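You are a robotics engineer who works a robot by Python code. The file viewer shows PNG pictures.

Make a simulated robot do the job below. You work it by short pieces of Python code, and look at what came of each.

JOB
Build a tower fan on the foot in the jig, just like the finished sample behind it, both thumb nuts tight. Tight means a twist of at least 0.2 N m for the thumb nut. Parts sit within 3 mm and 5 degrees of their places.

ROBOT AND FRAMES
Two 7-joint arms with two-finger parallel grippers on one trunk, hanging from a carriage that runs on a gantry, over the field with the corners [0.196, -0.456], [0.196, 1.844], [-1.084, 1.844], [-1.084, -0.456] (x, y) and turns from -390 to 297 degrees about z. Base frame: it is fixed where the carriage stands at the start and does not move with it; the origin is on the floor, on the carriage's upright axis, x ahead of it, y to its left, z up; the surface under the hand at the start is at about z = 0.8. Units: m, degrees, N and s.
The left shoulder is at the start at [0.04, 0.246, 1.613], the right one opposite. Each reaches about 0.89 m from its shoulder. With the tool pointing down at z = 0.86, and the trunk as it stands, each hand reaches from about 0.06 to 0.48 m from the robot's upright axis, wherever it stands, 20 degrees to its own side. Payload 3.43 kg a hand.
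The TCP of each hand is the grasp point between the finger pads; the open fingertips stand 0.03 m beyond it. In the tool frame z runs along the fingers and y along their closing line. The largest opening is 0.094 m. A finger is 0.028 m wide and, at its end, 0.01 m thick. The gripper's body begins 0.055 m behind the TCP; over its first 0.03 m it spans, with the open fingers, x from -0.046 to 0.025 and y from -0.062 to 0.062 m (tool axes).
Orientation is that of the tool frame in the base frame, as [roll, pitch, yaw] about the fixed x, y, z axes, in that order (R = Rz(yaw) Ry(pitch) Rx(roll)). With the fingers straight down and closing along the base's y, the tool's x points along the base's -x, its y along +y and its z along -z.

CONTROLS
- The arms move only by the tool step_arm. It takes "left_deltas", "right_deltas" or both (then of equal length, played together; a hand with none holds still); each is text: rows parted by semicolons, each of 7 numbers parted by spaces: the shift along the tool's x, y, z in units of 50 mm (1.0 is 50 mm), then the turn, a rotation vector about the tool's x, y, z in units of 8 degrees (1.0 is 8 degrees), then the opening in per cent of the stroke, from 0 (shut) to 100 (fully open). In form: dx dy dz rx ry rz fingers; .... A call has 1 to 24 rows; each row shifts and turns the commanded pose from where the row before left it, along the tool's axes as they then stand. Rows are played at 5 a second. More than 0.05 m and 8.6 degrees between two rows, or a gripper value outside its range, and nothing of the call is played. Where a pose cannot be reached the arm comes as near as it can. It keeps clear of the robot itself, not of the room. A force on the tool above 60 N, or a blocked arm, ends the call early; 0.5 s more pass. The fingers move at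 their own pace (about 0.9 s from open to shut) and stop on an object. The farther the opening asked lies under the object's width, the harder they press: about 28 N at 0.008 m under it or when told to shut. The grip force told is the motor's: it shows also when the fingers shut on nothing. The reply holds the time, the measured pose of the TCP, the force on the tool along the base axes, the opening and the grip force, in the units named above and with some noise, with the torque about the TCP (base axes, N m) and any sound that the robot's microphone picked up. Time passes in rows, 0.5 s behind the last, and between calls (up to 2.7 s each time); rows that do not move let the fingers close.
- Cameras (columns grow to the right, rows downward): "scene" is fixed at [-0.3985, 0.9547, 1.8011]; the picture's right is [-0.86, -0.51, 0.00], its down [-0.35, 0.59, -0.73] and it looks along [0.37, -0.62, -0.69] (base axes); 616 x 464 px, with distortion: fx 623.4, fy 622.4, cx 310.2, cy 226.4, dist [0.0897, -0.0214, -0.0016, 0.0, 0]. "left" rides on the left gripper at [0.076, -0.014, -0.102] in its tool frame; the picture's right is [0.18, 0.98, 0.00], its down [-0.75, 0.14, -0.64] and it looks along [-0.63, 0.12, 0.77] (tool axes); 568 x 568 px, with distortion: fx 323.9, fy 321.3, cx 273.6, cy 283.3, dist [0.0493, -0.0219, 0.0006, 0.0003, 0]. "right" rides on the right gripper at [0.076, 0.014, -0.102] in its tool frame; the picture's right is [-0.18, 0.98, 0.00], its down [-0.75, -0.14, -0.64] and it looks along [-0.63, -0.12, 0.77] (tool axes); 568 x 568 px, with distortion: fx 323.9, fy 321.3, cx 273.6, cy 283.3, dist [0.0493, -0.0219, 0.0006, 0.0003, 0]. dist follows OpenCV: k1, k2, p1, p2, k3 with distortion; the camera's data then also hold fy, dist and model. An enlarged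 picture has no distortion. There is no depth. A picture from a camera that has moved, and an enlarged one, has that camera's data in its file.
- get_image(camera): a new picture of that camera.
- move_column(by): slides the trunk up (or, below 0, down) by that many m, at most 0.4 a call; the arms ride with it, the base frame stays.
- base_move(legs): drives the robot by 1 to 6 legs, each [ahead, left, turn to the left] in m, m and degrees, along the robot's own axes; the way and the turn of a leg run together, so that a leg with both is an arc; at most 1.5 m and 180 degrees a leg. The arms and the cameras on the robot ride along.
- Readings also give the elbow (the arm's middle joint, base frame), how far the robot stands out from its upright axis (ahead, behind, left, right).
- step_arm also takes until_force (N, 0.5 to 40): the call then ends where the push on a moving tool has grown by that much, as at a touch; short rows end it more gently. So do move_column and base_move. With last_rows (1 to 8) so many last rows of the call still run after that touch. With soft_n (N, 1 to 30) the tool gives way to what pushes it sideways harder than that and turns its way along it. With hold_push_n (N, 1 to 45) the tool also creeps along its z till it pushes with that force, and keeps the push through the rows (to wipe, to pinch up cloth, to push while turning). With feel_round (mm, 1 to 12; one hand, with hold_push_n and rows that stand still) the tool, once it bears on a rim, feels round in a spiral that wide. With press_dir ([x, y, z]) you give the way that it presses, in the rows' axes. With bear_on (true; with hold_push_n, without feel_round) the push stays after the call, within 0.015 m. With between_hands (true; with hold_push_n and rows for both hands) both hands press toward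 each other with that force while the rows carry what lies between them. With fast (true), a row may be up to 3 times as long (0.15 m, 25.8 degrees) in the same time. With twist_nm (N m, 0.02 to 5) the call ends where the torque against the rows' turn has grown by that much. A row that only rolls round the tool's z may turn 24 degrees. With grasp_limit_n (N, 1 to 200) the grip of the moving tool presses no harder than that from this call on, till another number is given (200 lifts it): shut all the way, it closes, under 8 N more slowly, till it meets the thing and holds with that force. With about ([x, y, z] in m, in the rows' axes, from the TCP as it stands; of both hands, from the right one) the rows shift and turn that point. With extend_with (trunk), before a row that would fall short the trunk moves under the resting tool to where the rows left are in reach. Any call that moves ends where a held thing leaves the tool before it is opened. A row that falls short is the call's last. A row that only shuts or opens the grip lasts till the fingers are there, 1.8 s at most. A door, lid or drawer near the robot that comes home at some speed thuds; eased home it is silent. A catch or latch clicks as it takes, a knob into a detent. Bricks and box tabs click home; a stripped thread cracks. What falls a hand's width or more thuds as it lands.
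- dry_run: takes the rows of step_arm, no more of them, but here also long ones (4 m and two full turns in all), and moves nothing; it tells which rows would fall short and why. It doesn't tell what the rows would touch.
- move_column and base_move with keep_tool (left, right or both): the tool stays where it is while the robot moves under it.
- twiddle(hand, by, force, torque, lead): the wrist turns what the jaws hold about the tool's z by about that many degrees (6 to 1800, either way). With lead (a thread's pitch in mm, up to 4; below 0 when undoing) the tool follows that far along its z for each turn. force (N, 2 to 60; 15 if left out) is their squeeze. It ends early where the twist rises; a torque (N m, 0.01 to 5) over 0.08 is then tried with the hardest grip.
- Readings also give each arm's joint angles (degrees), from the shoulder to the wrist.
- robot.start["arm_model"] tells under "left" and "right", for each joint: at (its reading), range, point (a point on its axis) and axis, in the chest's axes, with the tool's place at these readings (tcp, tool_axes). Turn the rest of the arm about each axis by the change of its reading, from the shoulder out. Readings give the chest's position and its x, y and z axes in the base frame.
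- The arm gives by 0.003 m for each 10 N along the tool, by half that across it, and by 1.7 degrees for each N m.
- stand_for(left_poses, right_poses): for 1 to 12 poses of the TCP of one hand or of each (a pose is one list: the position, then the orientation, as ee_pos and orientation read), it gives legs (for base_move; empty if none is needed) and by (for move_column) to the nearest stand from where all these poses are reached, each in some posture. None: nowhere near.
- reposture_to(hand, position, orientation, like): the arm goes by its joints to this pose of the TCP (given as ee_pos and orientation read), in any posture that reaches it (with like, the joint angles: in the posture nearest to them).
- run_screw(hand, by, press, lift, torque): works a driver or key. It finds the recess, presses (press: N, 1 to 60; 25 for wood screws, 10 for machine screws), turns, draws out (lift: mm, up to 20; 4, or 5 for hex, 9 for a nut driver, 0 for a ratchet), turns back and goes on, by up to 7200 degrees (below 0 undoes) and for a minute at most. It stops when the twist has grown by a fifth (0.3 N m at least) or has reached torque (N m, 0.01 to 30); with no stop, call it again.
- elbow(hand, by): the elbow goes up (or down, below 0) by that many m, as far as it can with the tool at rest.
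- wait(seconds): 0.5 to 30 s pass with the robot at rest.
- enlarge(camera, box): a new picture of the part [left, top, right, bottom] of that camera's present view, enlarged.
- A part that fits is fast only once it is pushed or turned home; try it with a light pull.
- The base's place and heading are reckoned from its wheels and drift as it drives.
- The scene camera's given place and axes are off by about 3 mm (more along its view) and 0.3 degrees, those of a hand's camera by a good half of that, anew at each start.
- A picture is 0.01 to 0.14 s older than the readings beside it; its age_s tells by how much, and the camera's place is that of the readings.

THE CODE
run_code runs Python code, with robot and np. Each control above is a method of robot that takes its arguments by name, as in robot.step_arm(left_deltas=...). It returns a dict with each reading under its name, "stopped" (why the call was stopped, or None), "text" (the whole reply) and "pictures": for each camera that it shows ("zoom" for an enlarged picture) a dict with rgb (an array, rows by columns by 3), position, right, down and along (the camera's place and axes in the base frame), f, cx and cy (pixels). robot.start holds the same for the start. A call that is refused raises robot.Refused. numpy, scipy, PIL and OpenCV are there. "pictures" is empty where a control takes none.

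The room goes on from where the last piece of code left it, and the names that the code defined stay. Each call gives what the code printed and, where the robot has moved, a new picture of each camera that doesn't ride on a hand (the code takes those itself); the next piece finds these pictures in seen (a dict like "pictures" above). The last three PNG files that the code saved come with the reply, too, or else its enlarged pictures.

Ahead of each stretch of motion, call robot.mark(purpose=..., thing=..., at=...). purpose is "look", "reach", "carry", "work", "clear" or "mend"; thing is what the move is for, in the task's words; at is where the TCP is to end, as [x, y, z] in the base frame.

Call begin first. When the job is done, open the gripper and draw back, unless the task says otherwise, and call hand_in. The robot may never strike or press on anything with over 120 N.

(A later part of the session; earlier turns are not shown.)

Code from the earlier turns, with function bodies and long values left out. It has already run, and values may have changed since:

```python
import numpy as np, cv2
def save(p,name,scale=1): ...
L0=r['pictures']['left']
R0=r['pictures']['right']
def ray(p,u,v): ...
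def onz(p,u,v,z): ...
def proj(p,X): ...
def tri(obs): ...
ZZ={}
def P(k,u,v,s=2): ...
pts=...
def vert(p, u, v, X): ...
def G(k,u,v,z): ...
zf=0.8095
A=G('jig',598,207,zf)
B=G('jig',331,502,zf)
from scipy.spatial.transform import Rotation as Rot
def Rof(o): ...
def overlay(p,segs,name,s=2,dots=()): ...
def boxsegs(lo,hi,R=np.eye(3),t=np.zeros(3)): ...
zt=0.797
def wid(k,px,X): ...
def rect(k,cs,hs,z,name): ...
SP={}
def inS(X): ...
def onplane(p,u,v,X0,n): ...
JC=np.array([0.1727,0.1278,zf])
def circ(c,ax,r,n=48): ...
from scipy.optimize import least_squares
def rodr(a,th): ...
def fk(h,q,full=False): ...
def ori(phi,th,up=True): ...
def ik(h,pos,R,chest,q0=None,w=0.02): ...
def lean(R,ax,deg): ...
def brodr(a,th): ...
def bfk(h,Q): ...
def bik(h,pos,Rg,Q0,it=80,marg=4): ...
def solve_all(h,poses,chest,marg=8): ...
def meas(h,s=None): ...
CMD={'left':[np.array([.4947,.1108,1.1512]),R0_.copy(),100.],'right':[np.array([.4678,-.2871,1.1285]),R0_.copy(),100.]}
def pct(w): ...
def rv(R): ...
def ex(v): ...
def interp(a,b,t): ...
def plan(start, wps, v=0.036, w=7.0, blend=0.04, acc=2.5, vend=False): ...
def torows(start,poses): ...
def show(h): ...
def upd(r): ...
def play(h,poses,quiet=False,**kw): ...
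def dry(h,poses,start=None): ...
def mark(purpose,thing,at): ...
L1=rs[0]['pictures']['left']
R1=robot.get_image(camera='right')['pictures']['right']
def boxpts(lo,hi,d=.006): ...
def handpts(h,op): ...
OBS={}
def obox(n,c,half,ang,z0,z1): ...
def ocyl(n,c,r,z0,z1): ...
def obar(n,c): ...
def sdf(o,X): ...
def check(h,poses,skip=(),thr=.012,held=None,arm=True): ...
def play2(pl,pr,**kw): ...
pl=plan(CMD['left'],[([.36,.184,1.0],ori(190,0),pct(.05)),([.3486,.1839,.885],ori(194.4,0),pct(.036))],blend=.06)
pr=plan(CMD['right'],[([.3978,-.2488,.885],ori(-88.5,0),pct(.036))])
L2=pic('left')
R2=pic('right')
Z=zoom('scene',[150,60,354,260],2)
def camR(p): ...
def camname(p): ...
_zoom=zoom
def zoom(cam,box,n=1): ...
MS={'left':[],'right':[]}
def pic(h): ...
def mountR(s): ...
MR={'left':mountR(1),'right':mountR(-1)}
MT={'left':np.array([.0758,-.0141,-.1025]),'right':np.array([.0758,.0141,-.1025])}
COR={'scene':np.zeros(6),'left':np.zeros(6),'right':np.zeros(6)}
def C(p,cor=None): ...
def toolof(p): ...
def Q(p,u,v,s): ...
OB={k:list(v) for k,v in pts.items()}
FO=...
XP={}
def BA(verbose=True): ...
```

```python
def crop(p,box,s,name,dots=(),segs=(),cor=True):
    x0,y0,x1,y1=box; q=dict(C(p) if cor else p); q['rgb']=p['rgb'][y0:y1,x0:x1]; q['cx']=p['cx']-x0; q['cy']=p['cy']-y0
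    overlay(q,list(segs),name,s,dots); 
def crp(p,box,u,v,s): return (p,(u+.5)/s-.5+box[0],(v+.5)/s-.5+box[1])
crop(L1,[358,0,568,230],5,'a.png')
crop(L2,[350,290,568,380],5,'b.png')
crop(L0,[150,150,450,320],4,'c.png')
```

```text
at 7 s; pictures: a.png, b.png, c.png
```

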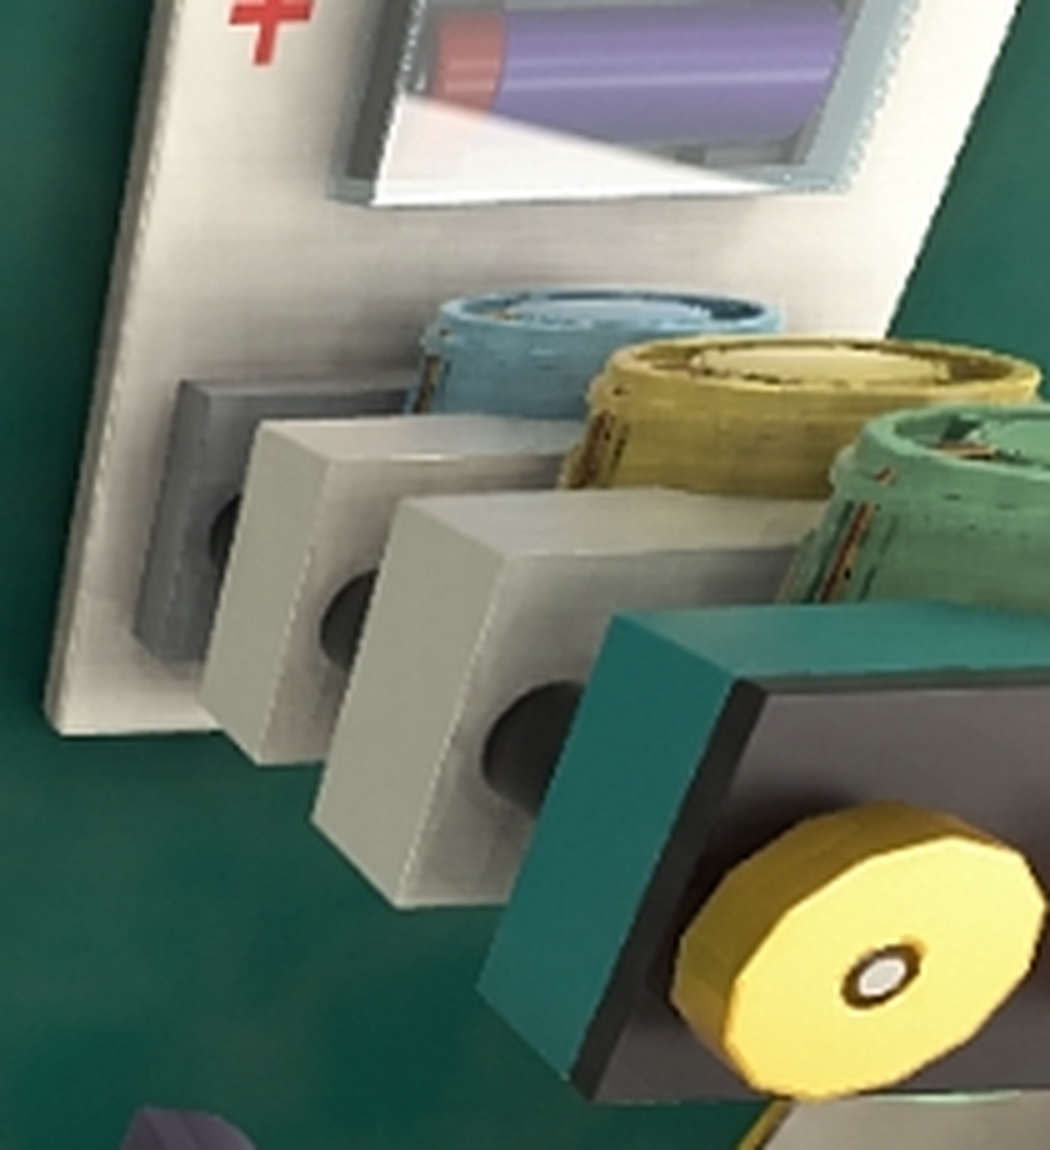

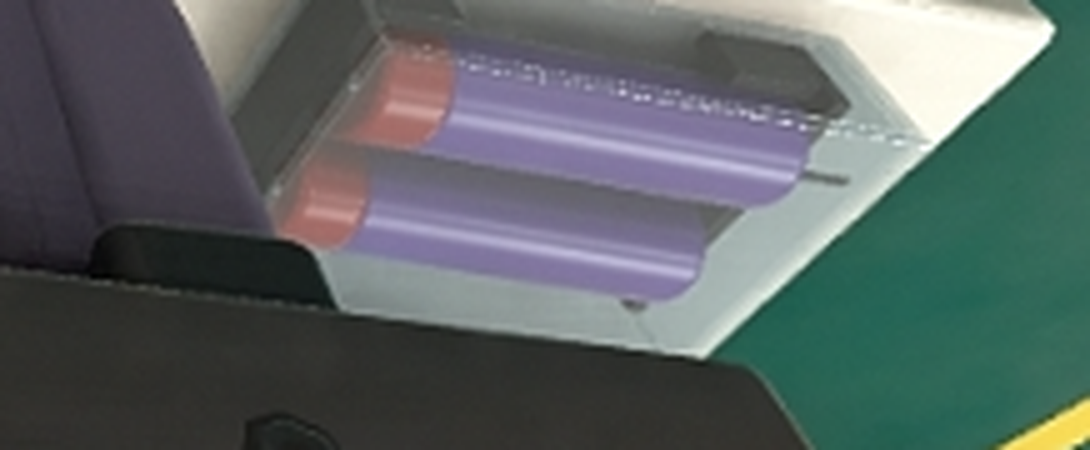

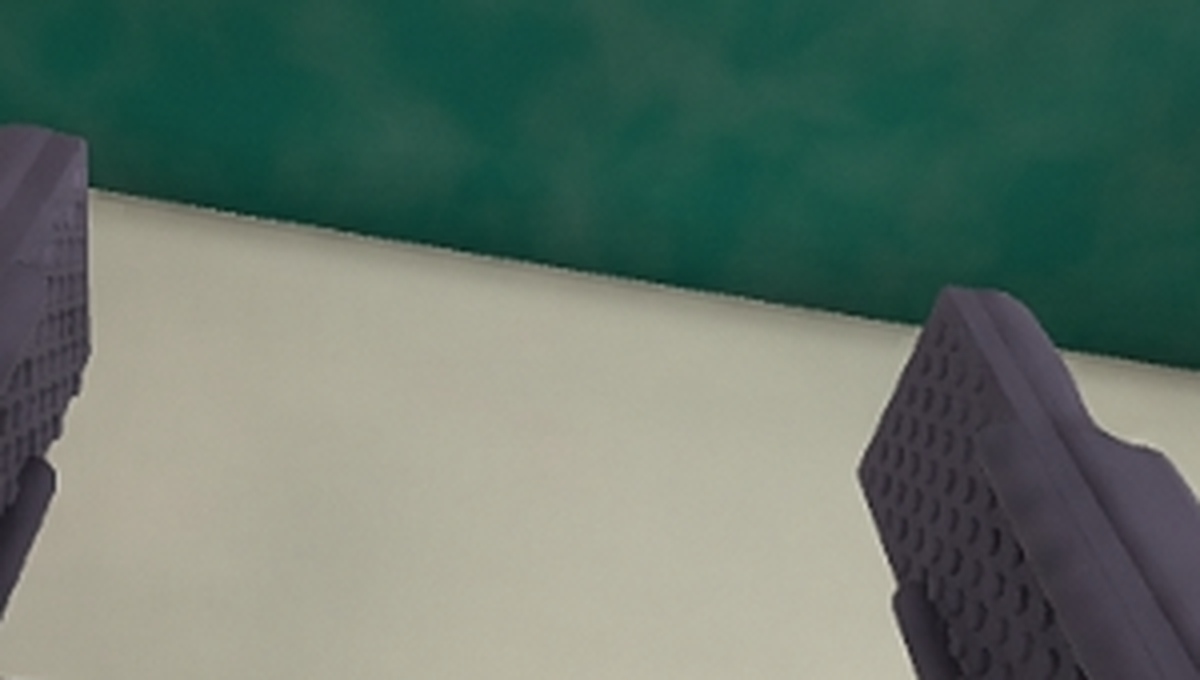

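```python
for k,v in pts.items(): OB[k]=list(v)
for k,q in dict(rodtop=(880,976),platetop=(768,689),tealtop=(738,678),tealbot=(613,614),w2top=(503,558),w2bot=(403,497),w1top=(331,461),w1bot=(260,422),gtop=(209,392),gbot=(181,380),plus=(270,15),covtop=(372,205)).items(): OB[k].append(crp(L1,[358,0],*q,5))
FO[3:7]=[(crp(L0,[150,150],87,139,4),1,-.04695),(crp(L0,[150,150],91,352,4),-1,-.04695),(crp(L0,[150,150],946,287,4),1,.04695),(crp(L0,[150,150],858,470,4),-1,.04695)]
FO=[f for i,f in enumerate(FO) if i not in (9,11,13)]
ZH={'wBc':.034,'gc':.020,'gh':.020,'S1':.0265,'S2':.0265,'b1n':.009,'b2n':.009,'plus':.013,'gbot':.013}
def pkey(p): return (camname(p),)+tuple(np.round(p['position'],4))
PRE={pkey(L0),pkey(R0)}; PN={}
from scipy.sparse import lil_matrix
def BA(verbose=True,sp=.0005,sr=.06):
    global zt
    names=list(OB); X0=np.array([XP[k] if k in XP else tri([(C(p),u,v) for p,u,v in OB[k]])[0] for k in names])
    def nray(p,u,v): return camR(p).T@ray(p,u,v)[1]
    keys=sorted({pkey(p) for k in names for p,u,v in OB[k] if camname(p)!='scene'}); cams=['scene','left','right']
    ob=[(i,cams.index(camname(p)),np.array(p['position']),camR(p),nray(p,u,v),keys.index(pkey(p)) if camname(p)!='scene' else -1) for i,k in enumerate(names) for p,u,v in OB[k]]
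    I,CI,O,RR,DD,KI=[np.array(x) for x in zip(*ob)]; pre=np.array([k in PRE for k in keys]+[False])
    fo=[(p['_h'],nray(p,u,v),sx_,a) for (p,u,v),sx_,a in FO]; nk=len(keys)
    def f(x):
        cor=x[:18].reshape(3,6); fw,fz,fa,z0=x[18:22]; od=x[22:24]; pn=np.r_[x[24:24+6*nk].reshape(-1,6),np.zeros((1,6))]; X=x[24+6*nk:].reshape(-1,3)
        o=O+pn[KI,:3]+pre[KI][:,None]*np.r_[od,0]; R=Rot.from_rotvec(pn[KI,3:]).as_matrix()@RR; E=Rot.from_rotvec(cor[:,3:]).as_matrix()
        v=np.einsum('nji,nj->ni',E[CI],np.einsum('nji,nj->ni',R,X[I]-o)-cor[CI,:3])
        r=list((np.cross(v,DD)/np.where(CI==0,.00025,.00012+.0006*np.linalg.norm(v,axis=1))[:,None]).ravel())
        for c,d,s,a in fo:
            j=cams.index(c); v=E[j].T@(MR[c].T@(np.array([s*fw,a+np.sign(a)*fa,fz])-MT[c])-cor[j,:3]); r+=list(np.cross(v,d)/.0004)
        r+=list(cor[0]/np.r_[.003,.003,.006,[np.radians(.3)]*3])
        for j in(1,2): r+=list(cor[j]/np.r_[.0017,.0017,.003,[np.radians(.17)]*3])
        r+=list((pn[:-1]/np.r_[[sp]*3,[np.radians(sr)]*3]).ravel())+list(od/.003)
        r+=[(X[names.index(k),2]-z0-dz)/.0005 for k,dz in ZH.items() if k in names]
        return np.array(r+[(fw-.014)/.001,(fz-.03)/.0005,fa/.001])
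    s=least_squares(f,np.r_[COR['scene'],COR['left'],COR['right'],.014,.03,0,zt,0,0,np.zeros(6*nk),X0.ravel()],x_scale=.001,loss='soft_l1',f_scale=2)
    cov=np.sqrt(np.diag(np.linalg.inv(s.jac.T@s.jac)))
    for i,c in enumerate(cams): COR[c]=s.x[6*i:6*i+6]; print(c,(COR[c][:3]*1000).round(2),np.degrees(COR[c][3:]).round(3),'+-',(cov[6*i:6*i+3]*1000).round(1))
    zt=s.x[21]; print('finger',s.x[18:21]*1000,'table',zt.round(4),'+-',cov[21].round(4),'odo',s.x[22:24]*1000,'cost',round(s.cost,1))
    for i,k in enumerate(keys):
        PN[k]=s.x[24+6*i:30+6*i]
        if verbose: print(k[0],np.array(k[1:]),(PN[k][:3]*1000).round(2),np.degrees(PN[k][3:]).round(2))
    rr=np.linalg.norm(s.fun[:3*len(ob)].reshape(-1,3),axis=1)
    for i,(k,X) in enumerate(zip(names,s.x[24+6*nk:].reshape(-1,3))):
        XP[k]=X
        if verbose or rr[I==i].max()>2.5: print(k,X,rr[I==i].round(1))
BA()
```

```text
scene [-0.37 -1.36  6.98] [ 0.23   0.059 -0.337] +- [2.5 2.4 3. ]
left [-1.02 -1.32  0.19] [-0.046 -0.195 -0.042] +- [0.5 0.5 1.1]
right [1.27 0.82 1.26] [-0.053 -0.003 -0.03 ] +- [0.5 0.6 1.2]
finger [13.469  29.9431  0.7382] table 0.7985 +- 0.0014 odo [-0.2869  0.7074] cost 28.4
left [0.2788 0.1503 0.9869] [-0.98  0.13  0.21] [0.01 0.03 0.01]
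left [0.4179 0.1746 1.1752] [ 0.7   0.02 -0.05] [ 0.01 -0.03 -0.01]
left [0.4186 0.0966 1.2527] [-0.01  0.02 -0.17] [-0.02 -0.01 -0.01]
right [ 0.3854 -0.3251  0.9866] [ 0.05  0.03 -0.  ] [ 0. -0. -0.]
right [ 0.3921 -0.1948  1.1536] [ 0.05 -0.16  0.02] [-0.01 -0.    0.  ]
plus [0.3947 0.2842 0.8125] [0.8 1.1 0.5]
rodtop [0.4636 0.3085 1.0241] [0.2 0.8 0.5]
platetop [0.4445 0.2922 1.0089] [0.6 0.7 0.9]
tealtop [0.4447 0.2927 1.0031] [1.2 0.5 0.9]
tealbot [0.4449 0.2922 0.9795] [0.  0.7 0.6]
w2top [0.4452 0.2919 0.9529] [0.4 0.9 0.9]
w2bot [0.4448 0.2919 0.9196] [0.  0.5 0.4]
w1top [0.4452 0.2916 0.8927] [1.  0.9 0.6]
w1bot [0.4451 0.2915 0.8593] [0.1 0.3 0.2]
gtop [0.445  0.2911 0.8327] [1.5 0.7 1.9]
gbot [0.4453 0.2913 0.8123] [1.3 1.1 0.8]
covtop [0.4152 0.3047 0.8344] [0.7 0.3 0.7]
wBc [0.2766 0.1898 0.8321] [0.6 0.4]
gc [0.2574 0.2387 0.8182] [0.3 0.2]
gh [0.2391 0.2552 0.818 ] [0.4 0.3]
S2 [0.3474 0.0656 0.825 ] [0.6 0.5]
S1 [0.4315 0.0736 0.824 ] [1.1 0.3 1.2]
b1n [0.3207 0.1696 0.8076] [0.3 0.3]
b2n [ 0.4018 -0.2251  0.8077] [0.3 0.2]
lug1 [ 0.2933 -0.2368  0.8426] [0.1 0.1]
lug2 [ 0.2751 -0.2367  0.8426] [0.1 0.1]
at 7 s; pictures: none, as the robot has not moved
```

```python
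def G(k,u,v,z,s=2):
    p,u,v=P(k,u,v,s); return onz(C(p),u,v,z)
def survey():
    global zf,A,B,JC,HOLES,SP,BAR,KN,NUT,COV
    zf=zt+.013
    A=G('jig',598,207,zf);B=G('jig',331,502,zf); JC=(A+B)/2
    ztop=np.mean([vert(C(ZZ['barrels']),*P('barrels',495,398)[1:],A)[0],vert(C(ZZ['barrels']),*P('barrels',195,686)[1:],B)[0]])
    print('rods',A,B,'top',ztop)
    HOLES={n:np.array([G(k,*c,zt+z) for c in hs]) for n,k,hs,z in [('grey','grey',[(553,229),(175,481)],.02),('teal','grey',[(1053,725),(693,479)],.024),('whiteA','plate',[(593,152),(195,462)],.034),('whiteB','white',[(922,401),(641,684)],.034),('plate','plate',[(1038,469),(637,783)],.006)]}
    for n,H in HOLES.items():
        d=H[1]-H[0]; a=np.degrees(np.arctan2(d[1],d[0])); print(n,H[0],H[1],round(a,2),np.linalg.norm(d).round(4))
        if n in OBS: obox(n,H.mean(0),[.058,.022],a,zt,H[0][2])
    SP={nm:G(k,u,v,zt+.0265+z) for nm,k,u,v,z in [('S1','white',243,97,0),('S2','white',599,210,0),('S3','white',1062,180,0),('S4','knob',169,205,0),('S5','knob',702,258,0.003),('S6','knob',1096,392,0)]}
    print(SP)
    for k,v in SP.items():
        if k in OBS: ocyl(k,v,.0075,zt,v[2])
    BAR={nm:G('barrels',*q,zt+.0285)+[.034,0,0] for nm,q in [('blue',(912,327)),('green',(707,531)),('yellow',(487,750))]}; print(BAR)
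    for k,v in BAR.items():
        if k in OBS: obar(k,v)
    KN=G('knob',632,520,zt+.018); NUT={'nut2':G('mat',837,231,zt+.019),'nut1':G('mat',740,379,zt+.019)}; print(KN,NUT)
    COV=np.array([G('mat',*q,zt+.024) for q in [(140,305),(388,139),(574,243),(328,414)]]); print('cover',COV.mean(0))
    hol=np.array([G('jig',*q,zf+.012) for q in [(796,293),(1013,383),(818,621),(594,524)]]); print('holder',hol.mean(0),hol.mean(0)-JC,hol)
    obox('table',[.3,0],[.32,1],0,.7,zt); obox('foot',JC+[-.035,0,0],[.075,.07],0,zt,zf); obox('jig',JC+[-.035,0,0],[.088,.093],0,zt,zt+.008)
    ocyl('rodR',A,.003,zf,ztop); ocyl('rodL',B,.003,zf,ztop)
survey()
ocyl('knob',KN,.012,zt,KN[2]); obox('cover',COV.mean(0),[.039,.026],77.6,zt,zt+.025)
for k,v in NUT.items(): ocyl(k,v,.014,zt,v[2])
zb=zt+.009
e=G('L2b',485,122,zb); a=G('L2b',481.5,140,zb); b=G('L2b',374,710,zb); d1=(b-a)/np.linalg.norm(b-a); b1=e+d1*.0325
print('bat1',e,b1,np.degrees(np.arctan2(d1[1],d1[0])),'far end',np.linalg.norm(b-e))
e=G('R2b',428,107,zb); a=G('R2b',437.5,136,zb); b=G('R2b',579,752,zb); d2=(a-b)/np.linalg.norm(b-a); b2=e-d2*.0325
print('bat2',e,b2,np.degrees(np.arctan2(d2[1],d2[0])),'far end',np.linalg.norm(b-e),np.linalg.norm(XP['b2n']-e))
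print(toolof(L2)[0],toolof(R2)[0])
```

```text
rods [0.1756 0.0741 0.8115] [0.1752 0.1668 0.8115] top 1.0223464677519227
grey [0.2386 0.2556 0.8185] [0.26   0.345  0.8185] 76.55 0.0919
teal [0.0839 0.3104 0.8225] [0.1747 0.2965 0.8225] -8.7 0.0919
whiteA [0.1556 0.3869 0.8325] [0.173  0.4772 0.8325] 79.12 0.092
whiteB [0.2549 0.0859 0.8325] [0.2548 0.1781 0.8325] 90.05 0.0921
plate [0.0599 0.3864 0.8045] [0.0814 0.4759 0.8045] 76.48 0.0921
{'S1': array([0.4304, 0.0748, 0.825 ]), 'S2': array([0.3475, 0.0656, 0.825 ]), 'S3': array([0.2736, 0.0095, 0.825 ]), 'S4': array([ 0.1957, -0.0075,  0.825 ]), 'S5': array([ 0.0961, -0.0457,  0.828 ]), 'S6': array([ 0.0136, -0.0541,  0.825 ])}
{'blue': array([ 0.2899, -0.2158,  0.827 ]), 'green': array([ 0.2904, -0.1302,  0.827 ]), 'yellow': array([ 0.2908, -0.0443,  0.827 ])}
[0.0769 0.0164 0.8165] {'nut2': array([ 0.1096, -0.2107,  0.8175]), 'nut1': array([ 0.1043, -0.1558,  0.8175])}
cover [ 0.186  -0.1395  0.8225]
holder [0.1009 0.1205 0.8235] [-0.0745  0.      0.012 ] [[0.1244 0.0853 0.8235]
 [0.0776 0.0848 0.8235]
 [0.0771 0.1556 0.8235]
 [0.1244 0.1561 0.8235]]
bat1 [0.3218 0.1695 0.8075] [0.3534 0.1772 0.8075] 13.729627431880747 far end 0.06329354366079636
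bat2 [ 0.4042 -0.289   0.8075] [ 0.403  -0.2565  0.8075] -87.88875356106689 far end 0.0646142592282029 0.06390052035680556
[0.3488 0.183  0.8845] [ 0.3978 -0.2492  0.884 ]
at 7 s; pictures: none, as the robot has not moved
```

```python
def grip(h,w,**kw):
    c=CMD[h]; return play(h,[(c[0],c[1],pct(w))],**kw)
def go(h,wps,purpose=None,thing=None,chk=None,v=.036,w=7.,blend=.04,acc=2.5,**kw):
    ps=plan(CMD[h],wps,v,w,blend,acc)
    if purpose: mark(purpose,thing,ps[-1][0])
    return play(h,ps,**kw)
g1=np.r_[b1[:2],zt+.0345]
go('left',[(g1,ori(193.7,0),pct(.03))],'reach','first battery',v=.02,acc=2,quiet=True)
grip('left',.008)
del OBS['bat1']
ZZ['L3b']=zoom('left',[150,100,430,380],2); save(ZZ['L3b'],'a.png',1.6)
HB=np.array([0,0,.0255])  # battery centre in the tool
batpts=boxpts([-.033,-.009,.0165],[.033,.009,.0345])
Rb1=lean(ori(90,0),[0,1,0],-12); slot1=JC+[-.0745+.011,0,.009]; slot2=JC+[-.0745-.011,0,.009]
hov=slot1+[0,0,.04]-Rb1@HB
pl=plan(CMD['left'],[(g1+[0,0,.07],ori(190,0),None),([.24,.29,.92],ori(145,0),None,.06),([.10,.27,.92],lean(ori(105,0),[0,1,0],-8),None,.06),(hov+[0,.03,.015],Rb1,None),(hov,Rb1,None)])
check('left',pl,held=batpts,thr=.03); print(dry('left',pl))
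check('left',[(slot1-Rb1@HB,Rb1,pct(.024))],thr=.03)
```

```text
>> left joints allow a turn about the tool's z of: [350.0, -40.0]
>> left joints allow a turn about the tool's z of: [350.0, -40.0]
left t 9.1 pos [0.3523 0.1774 0.8334] err mm [-1.1  0.2  0.4] deg [0.1  0.02 0.3 ] F [-0.2, 0.0, -0.4] M [0.02, -0.02, 0.02] open 0.0165 grip 22.0 q [-1.6, -2.2, -22.8, 67.0, 6.5, -66.3, 30.7] chest z 1.5349
check left 21 rows; ik err 0.0 q end [ -6.  23. -86.  95.  42. -65. -43.] ; near: held-table 7@0, tip-table 11@0, rail-rodL 22@17, body-rodL 27@17
every row is in reach
check left 1 rows; ik err 0.0 q end [   9.   23. -101.   88.   18.  -65.   -6.] ; near: tip-foot 0@0, tip-jig 5@0, tip-table 13@0, fing-foot 21@0, fing-jig 26@0
at 9 s; pictures: scene, a.png
```

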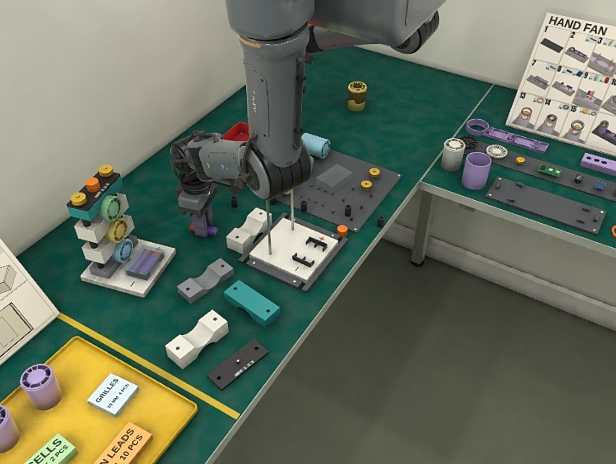

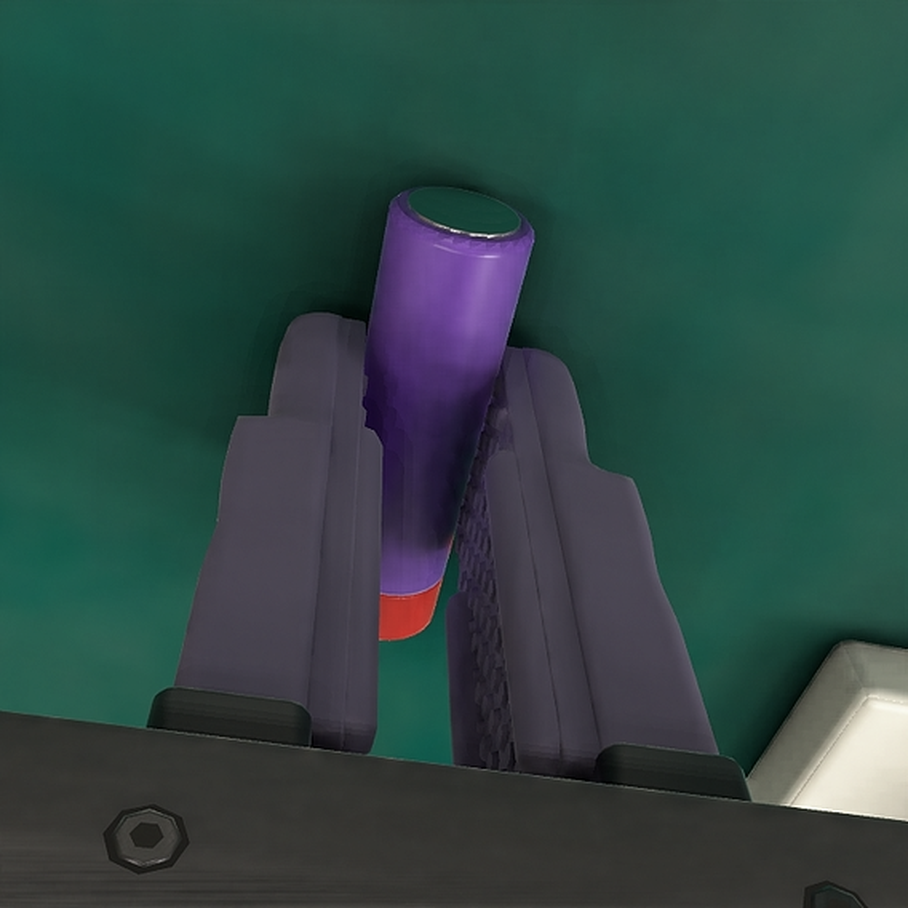

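```python
Rb1=lean(ori(90,0),[0,1,0],-9); hov=slot1+[0,0,.032]-Rb1@HB
pl=plan(CMD['left'],[(g1+[0,0,.07],ori(190,0),None),([.24,.295,.92],ori(145,0),None,.06),([.085,.27,.92],lean(ori(105,0),[0,1,0],-8),None,.06),(hov+[-.005,.03,.02],Rb1,None),(hov,Rb1,None)])
check('left',pl,held=batpts,thr=.03)
mark('carry','first battery',slot1-Rb1@HB); play('left',pl)
L4=pic('left'); save(L4,'a.png',1.6)
ZZ['L4b']=zoom('left',[160,130,400,370],2); save(ZZ['L4b'],'b.png',2)
ZZ['s4']=zoom('scene',[262,200,364,277],2); save(ZZ['s4'],'c.png',2)
```

```text
check left 21 rows; ik err 0.0 q end [ -9.  23. -80.  95.  34. -65. -41.] ; near: held-table 7@0, tip-table 11@0, rail-rodL 22@18, body-rodL 26@19, rail-rodR 27@20, body-rodR 27@20
>> left joints allow a turn about the tool's z of: [270.0, -140.0]
left t 13.8 pos [0.1072 0.121  0.8782] err mm [-0.7  0.6  0.5] deg [ 0.  -0.1  0.1] F [0.7, 0.5, -0.7] M [0.02, 0.02, 0.0] open 0.0165 grip 21.7 q [-9.0, 23.0, -79.8, 94.5, 34.3, -64.8, -41.2] chest z 1.5349
at 14 s; pictures: scene, a.png, b.png, c.png
```

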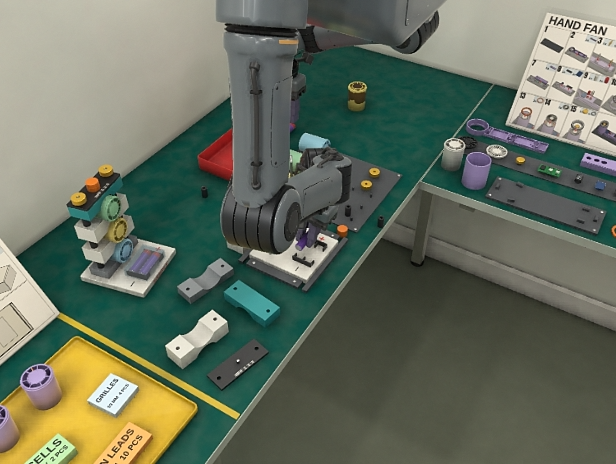

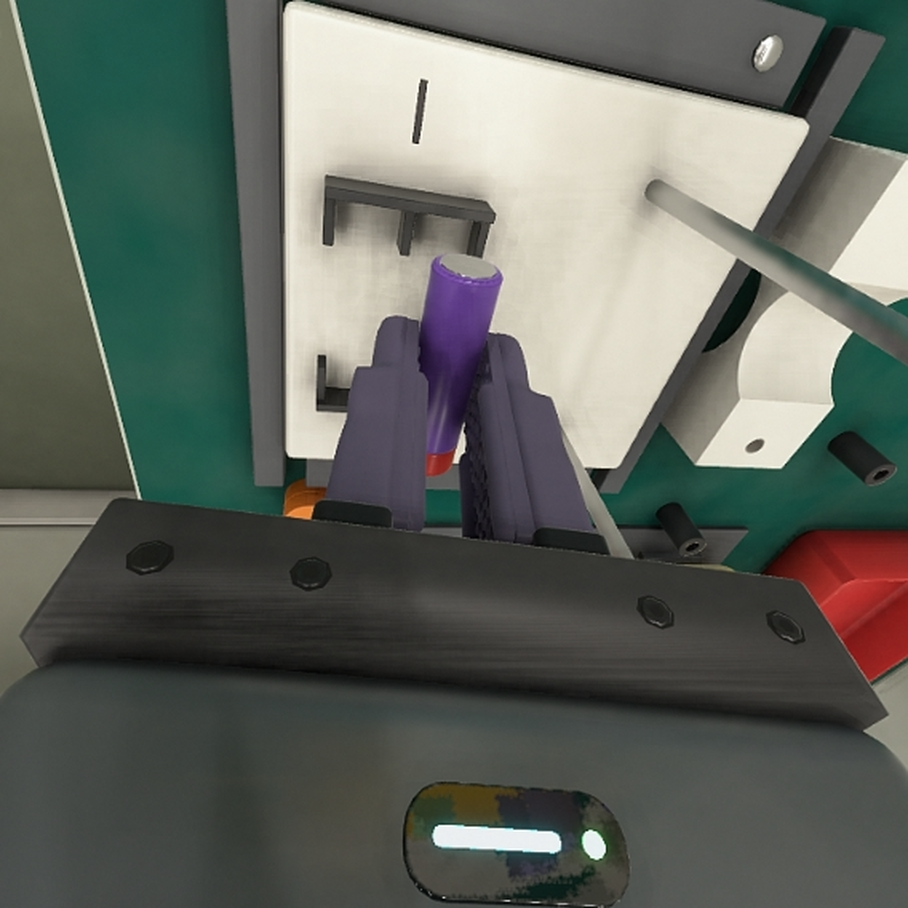

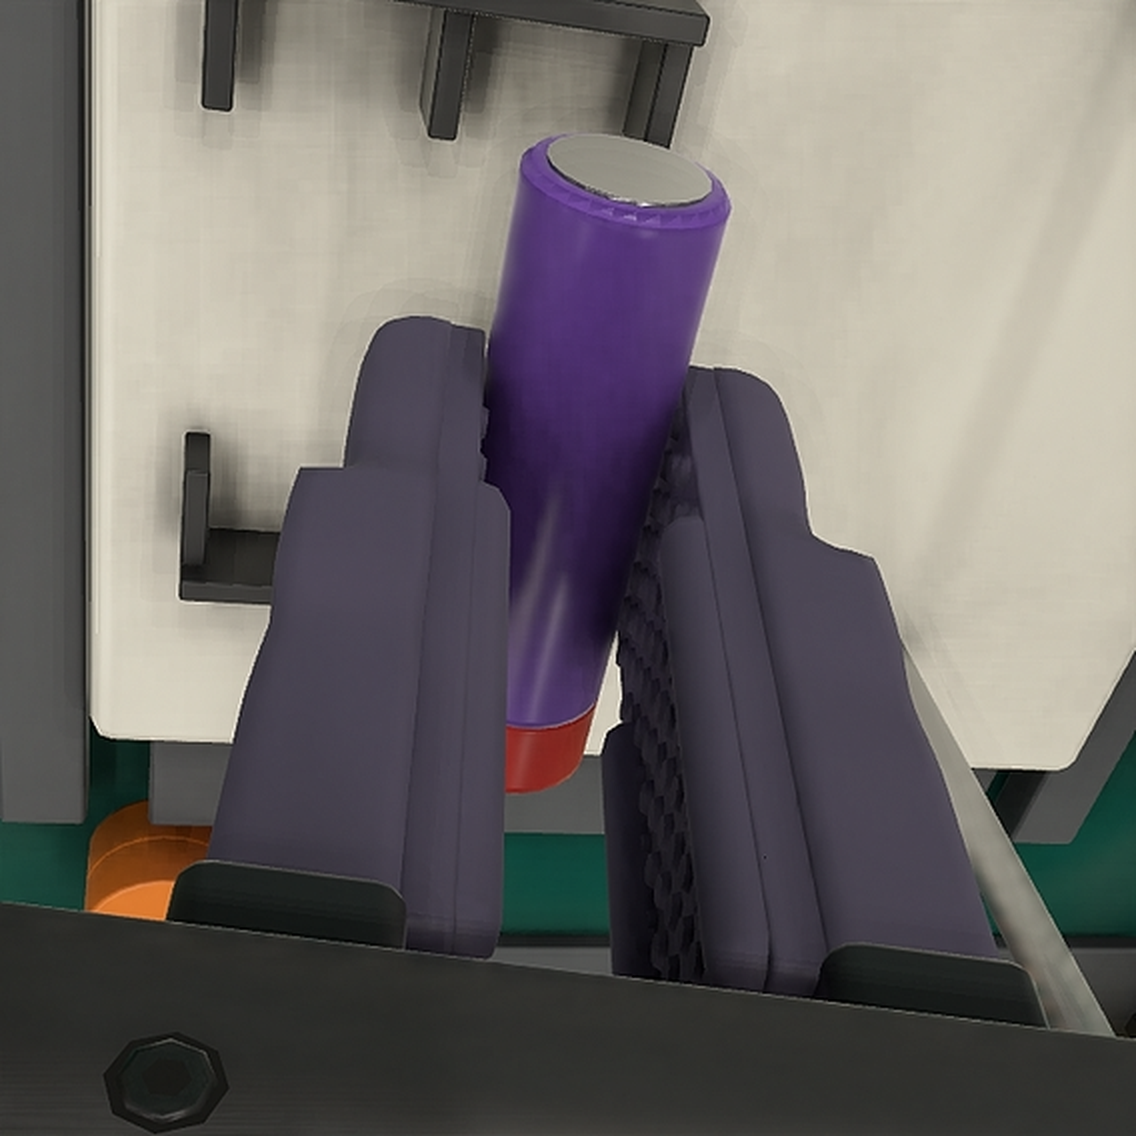

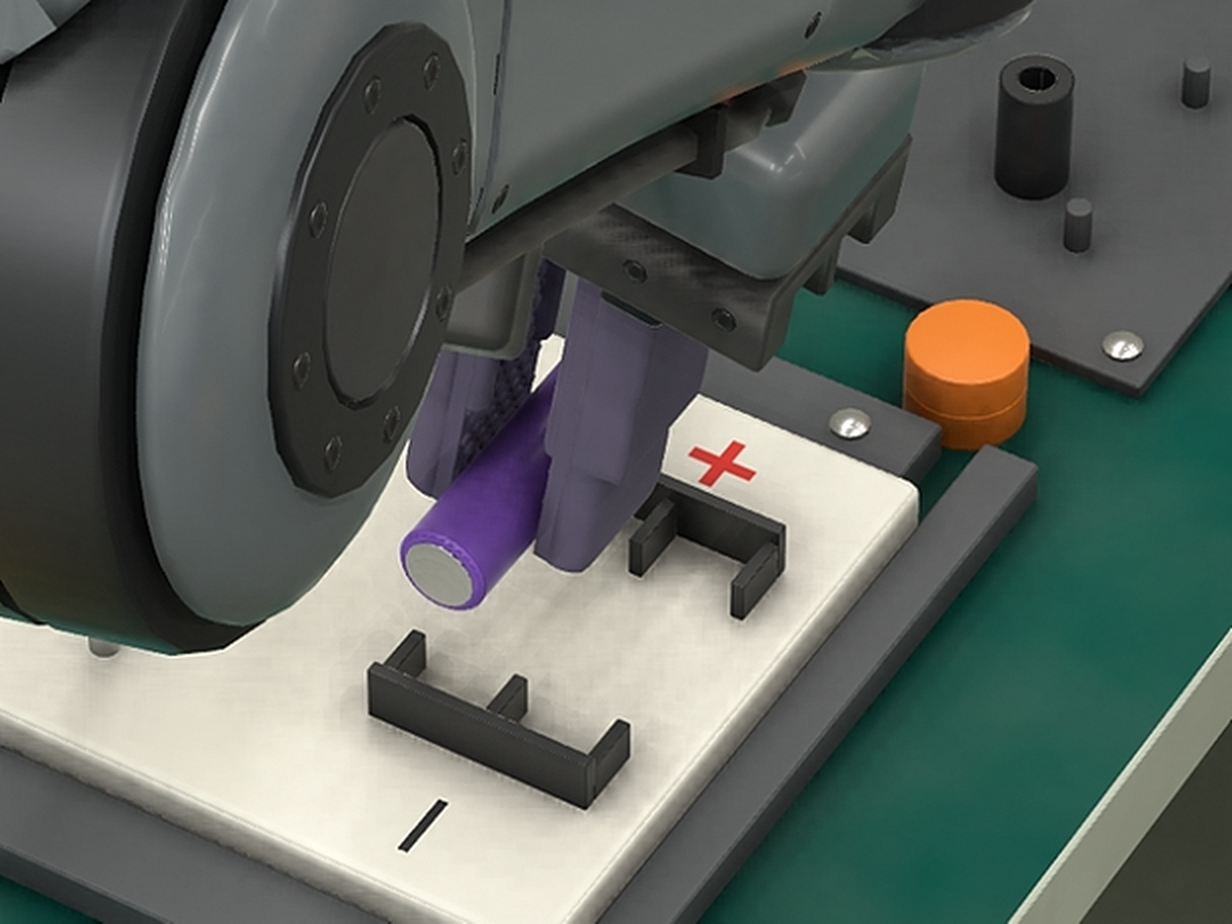

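```python
ZZ['L4c']=zoom('left',[185,40,335,190],2); save(ZZ['L4c'],'a.png',2)
ZZ['L4d']=zoom('left',[368,10,568,320],2); save(ZZ['L4d'],'b.png',2)
```

```text
at 14 s; pictures: a.png, b.png
```

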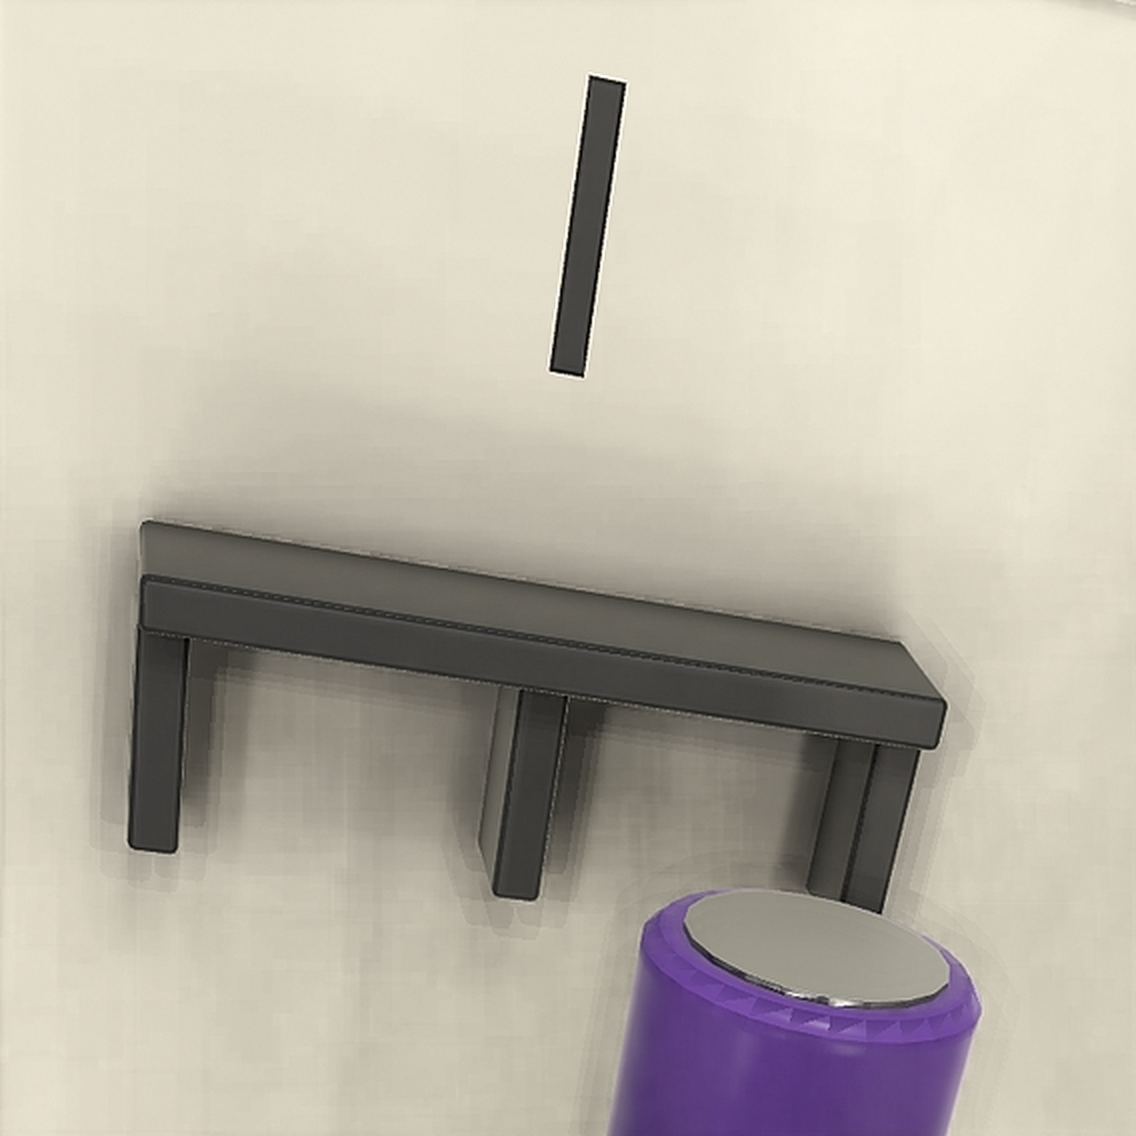

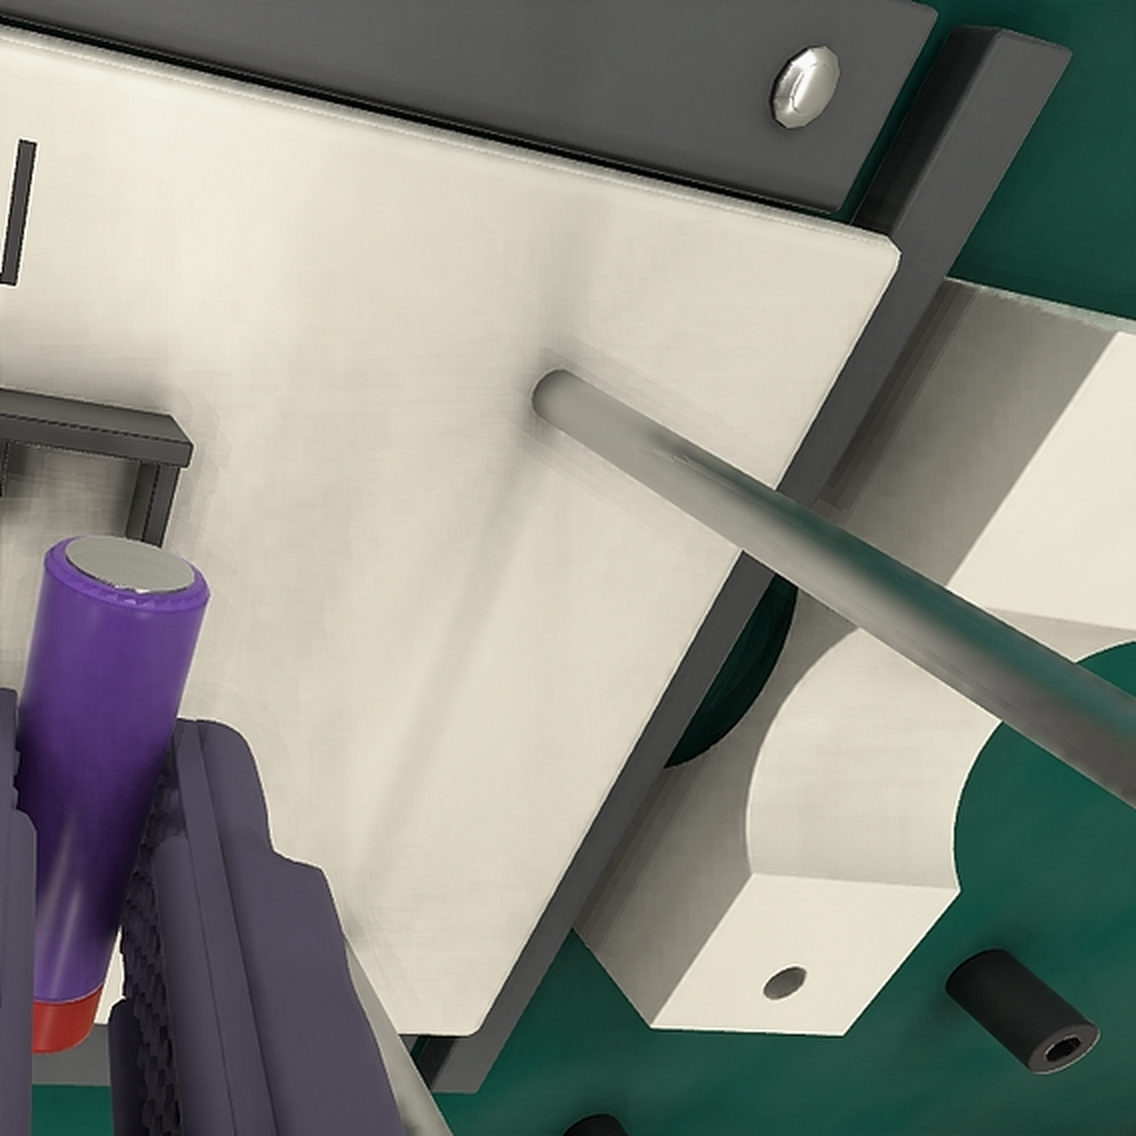

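```python
OB['m1']=[P('jig',630,706),P('L4c',608,79)]; OB['m2']=[P('jig',670,657),P('L4c',567,374)]
OB['h1t']=[P('jig',815,622),P('L4c',143,577)]; OB['h2t']=[P('jig',594,524),P('L4c',947,703)]
OB['h1b']=[P('jig',814,665),P('L4c',142,521)]; OB['h2b']=[P('jig',596,569),P('L4c',901,643)]
OB['div']=[P('jig',748,533),P('L4c',516,898)]; OB['rodLb']=[P('jig',331,502),P('L4d',553,395)]
OB['scr1']=[P('jig',132,607),P('L4d',805,87)]; OB['wBh1']=[P('white',922,401),P('L4d',784,983)]
OB['wBc2']=[P('white',1051,405),P('L4d',651,1028)]; OB['wBc3']=[P('white',866,328),P('L4d',846,1036)]
OB['S2'].append(P('L4d',1064,1047)); OB['h3t']=[P('jig',1013,383),P('L4b',180,599)]
OB['bn4']=[P('s4',440,574),P('L4c',817,945)]
ZH.update(m1=.013,m2=.013,h1b=.013,h2b=.013,rodLb=.013,wBh1=.034,wBc2=.034,wBc3=.034)
BA(False)
for k in ['m1','m2','h1t','h2t','h1b','h2b','div','rodLb','scr1','wBh1','h3t','bn4']: print(k,XP[k])
print(PN[pkey(L4)]*1000)
p=C(ZZ['L4c']); print('inner wall edge',[onz(p,*P('L4c',*q)[1:],XP['h1t'][2]) for q in [(143,577),(141,627),(947,703),(937,749)]])
print('side walls',[onz(p,*P('L4c',*q)[1:],XP['div'][2]) for q in [(129,848),(176,853),(495,895),(537,900),(843,900),(882,908)]])
print(G('L4b',181,582,XP['h3t'][2]),G('L4b',180,599,XP['h3t'][2]))
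```

```text
scene [-0.67  0.94  6.18] [ 0.286  0.057 -0.214] +- [2.2 2.  2.2]
left [-1.8  -1.44  0.66] [-0.078  0.076  0.046] +- [0.4 0.4 0.9]
right [1.25 0.92 1.37] [-0.016  0.009 -0.022] +- [0.5 0.6 1.1]
finger [13.4312 29.896   0.6655] table 0.7985 +- 0.0011 odo [-0.0735  0.0321] cost 48.8
m1 [0.1005 0.1833 0.8118]
m2 [0.1007 0.1692 0.8117]
h1t [0.0771 0.1579 0.8238]
h2t [0.1237 0.1582 0.8244]
h1b [0.0772 0.1578 0.812 ]
h2b [0.1238 0.1578 0.8119]
div [0.1008 0.142  0.82  ]
rodLb [0.1752 0.1681 0.8116]
scr1 [0.1947 0.2047 0.806 ]
wBh1 [0.2549 0.0862 0.832 ]
h3t [0.0773 0.0858 0.8235]
bn4 [0.1117 0.1522 0.8497]
[ 0.0934 -0.1984 -0.6206 -0.3232 -0.7495  1.6101]
inner wall edge [array([0.0769, 0.1581, 0.8238]), array([0.0769, 0.1555, 0.8238]), array([0.1238, 0.158 , 0.8238]), array([0.1239, 0.1554, 0.8238])]
side walls [array([0.0769, 0.1419, 0.82  ]), array([0.0797, 0.142 , 0.82  ]), array([0.0992, 0.1419, 0.82  ]), array([0.1019, 0.142 , 0.82  ]), array([0.1214, 0.1445, 0.82  ]), array([0.124 , 0.1443, 0.82  ])]
[0.0769 0.0876 0.8235] [0.0768 0.0851 0.8235]
at 14 s; pictures: none, as the robot has not moved
```

```python
def trayd(k,u,v,s=2):
    p,u,v=P(k,u,v,s); h=p['_h']; c=COR[h]; d=camR(p).T@ray(p,u,v)[1]
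    return MT[h]+MR[h]@c[:3],MR[h]@ex(c[3:])@d
def tplane(k,u,v,ax,val,s=2):
    o,d=trayd(k,u,v,s); return o+d*(val-o[ax])/d[ax]
for z in (.0255,.0285): print(z,tplane('L3b',465,211,2,z,1.6)*1000,tplane('L4c',817,945,2,z)*1000,'| far',tplane('L3b',392,640,2,z-.0085,1.6)*1000,tplane('L4b',520,793,2,z-.0085)*1000)
t,R=toolof(L4); print(R.T@(XP['bn4']-t-PN[pkey(L4)][:3])*1000)
```

```text
0.0255 [31.9791  0.0849 25.5   ] [31.9759  0.059  25.5   ] | far [-30.8542   2.5174  17.    ] [-31.0143   2.1808  17.    ]
0.0285 [30.9325  0.4659 28.5   ] [30.9293  0.4394 28.5   ] | far [-33.5727   2.9877  20.    ] [-33.7368   2.6425  20.    ]
[31.4643  0.3376 26.8928]
at 14 s; pictures: none, as the robot has not moved
```

```python
def lower(h,dz,f=3.,step=.004,d=None,**kw):
    c=CMD[h]; d=np.array([0,0,-dz]) if d is None else np.array(d); n=max(1,int(np.ceil(np.linalg.norm(d)/step)))
    return play(h,[(c[0]+d*(i+1)/n,c[1],c[2]) for i in range(n)],until_force=f,**kw)
c=CMD['left']; p0=c[0].copy()
ps=[(p0+[0,.0017,-.005],c[1],c[2])]+[(p0+[0,.0017,-z],c[1],c[2]) for z in (.01,.014,.018,.021,.024,.0265,.0285,.030,.031)]
r=play('left',ps,until_force=3)
print((p0-meas('left')[0])*1000)
ZZ['L5b']=zoom('left',[160,130,400,370],1); save(ZZ['L5b'],'a.png',1.5)
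ZZ['s5']=zoom('scene',[262,210,364,287],1); save(ZZ['s5'],'b.png',1.5)
```

```text
>> left joints allow a turn about the tool's z of: [270.0, -130.0] | stopped in row 9 (left hand): the force on the tool changed by as much as was asked; the commanded pose now lies on the row's line, as far along as the tool got
STOPPED stopped in row 9 (left hand): the force on the tool changed by as much as was asked; the commanded pose now lies on the row's line, as far along as the tool got
left t 16.1 pos [0.1083 0.1224 0.849 ] err mm [0. 0. 0.] deg [ 0.1 -0.  -0. ] F [-0.9, 2.1, -0.1] M [0.02, 0.03, -0.07] open 0.0165 grip 22.3 q [-10.3, 21.0, -76.6, 88.5, 29.5, -60.4, -39.0] chest z 1.5349
[-0.4034 -1.9502 28.6593]
at 16 s; pictures: scene, a.png, b.png
```

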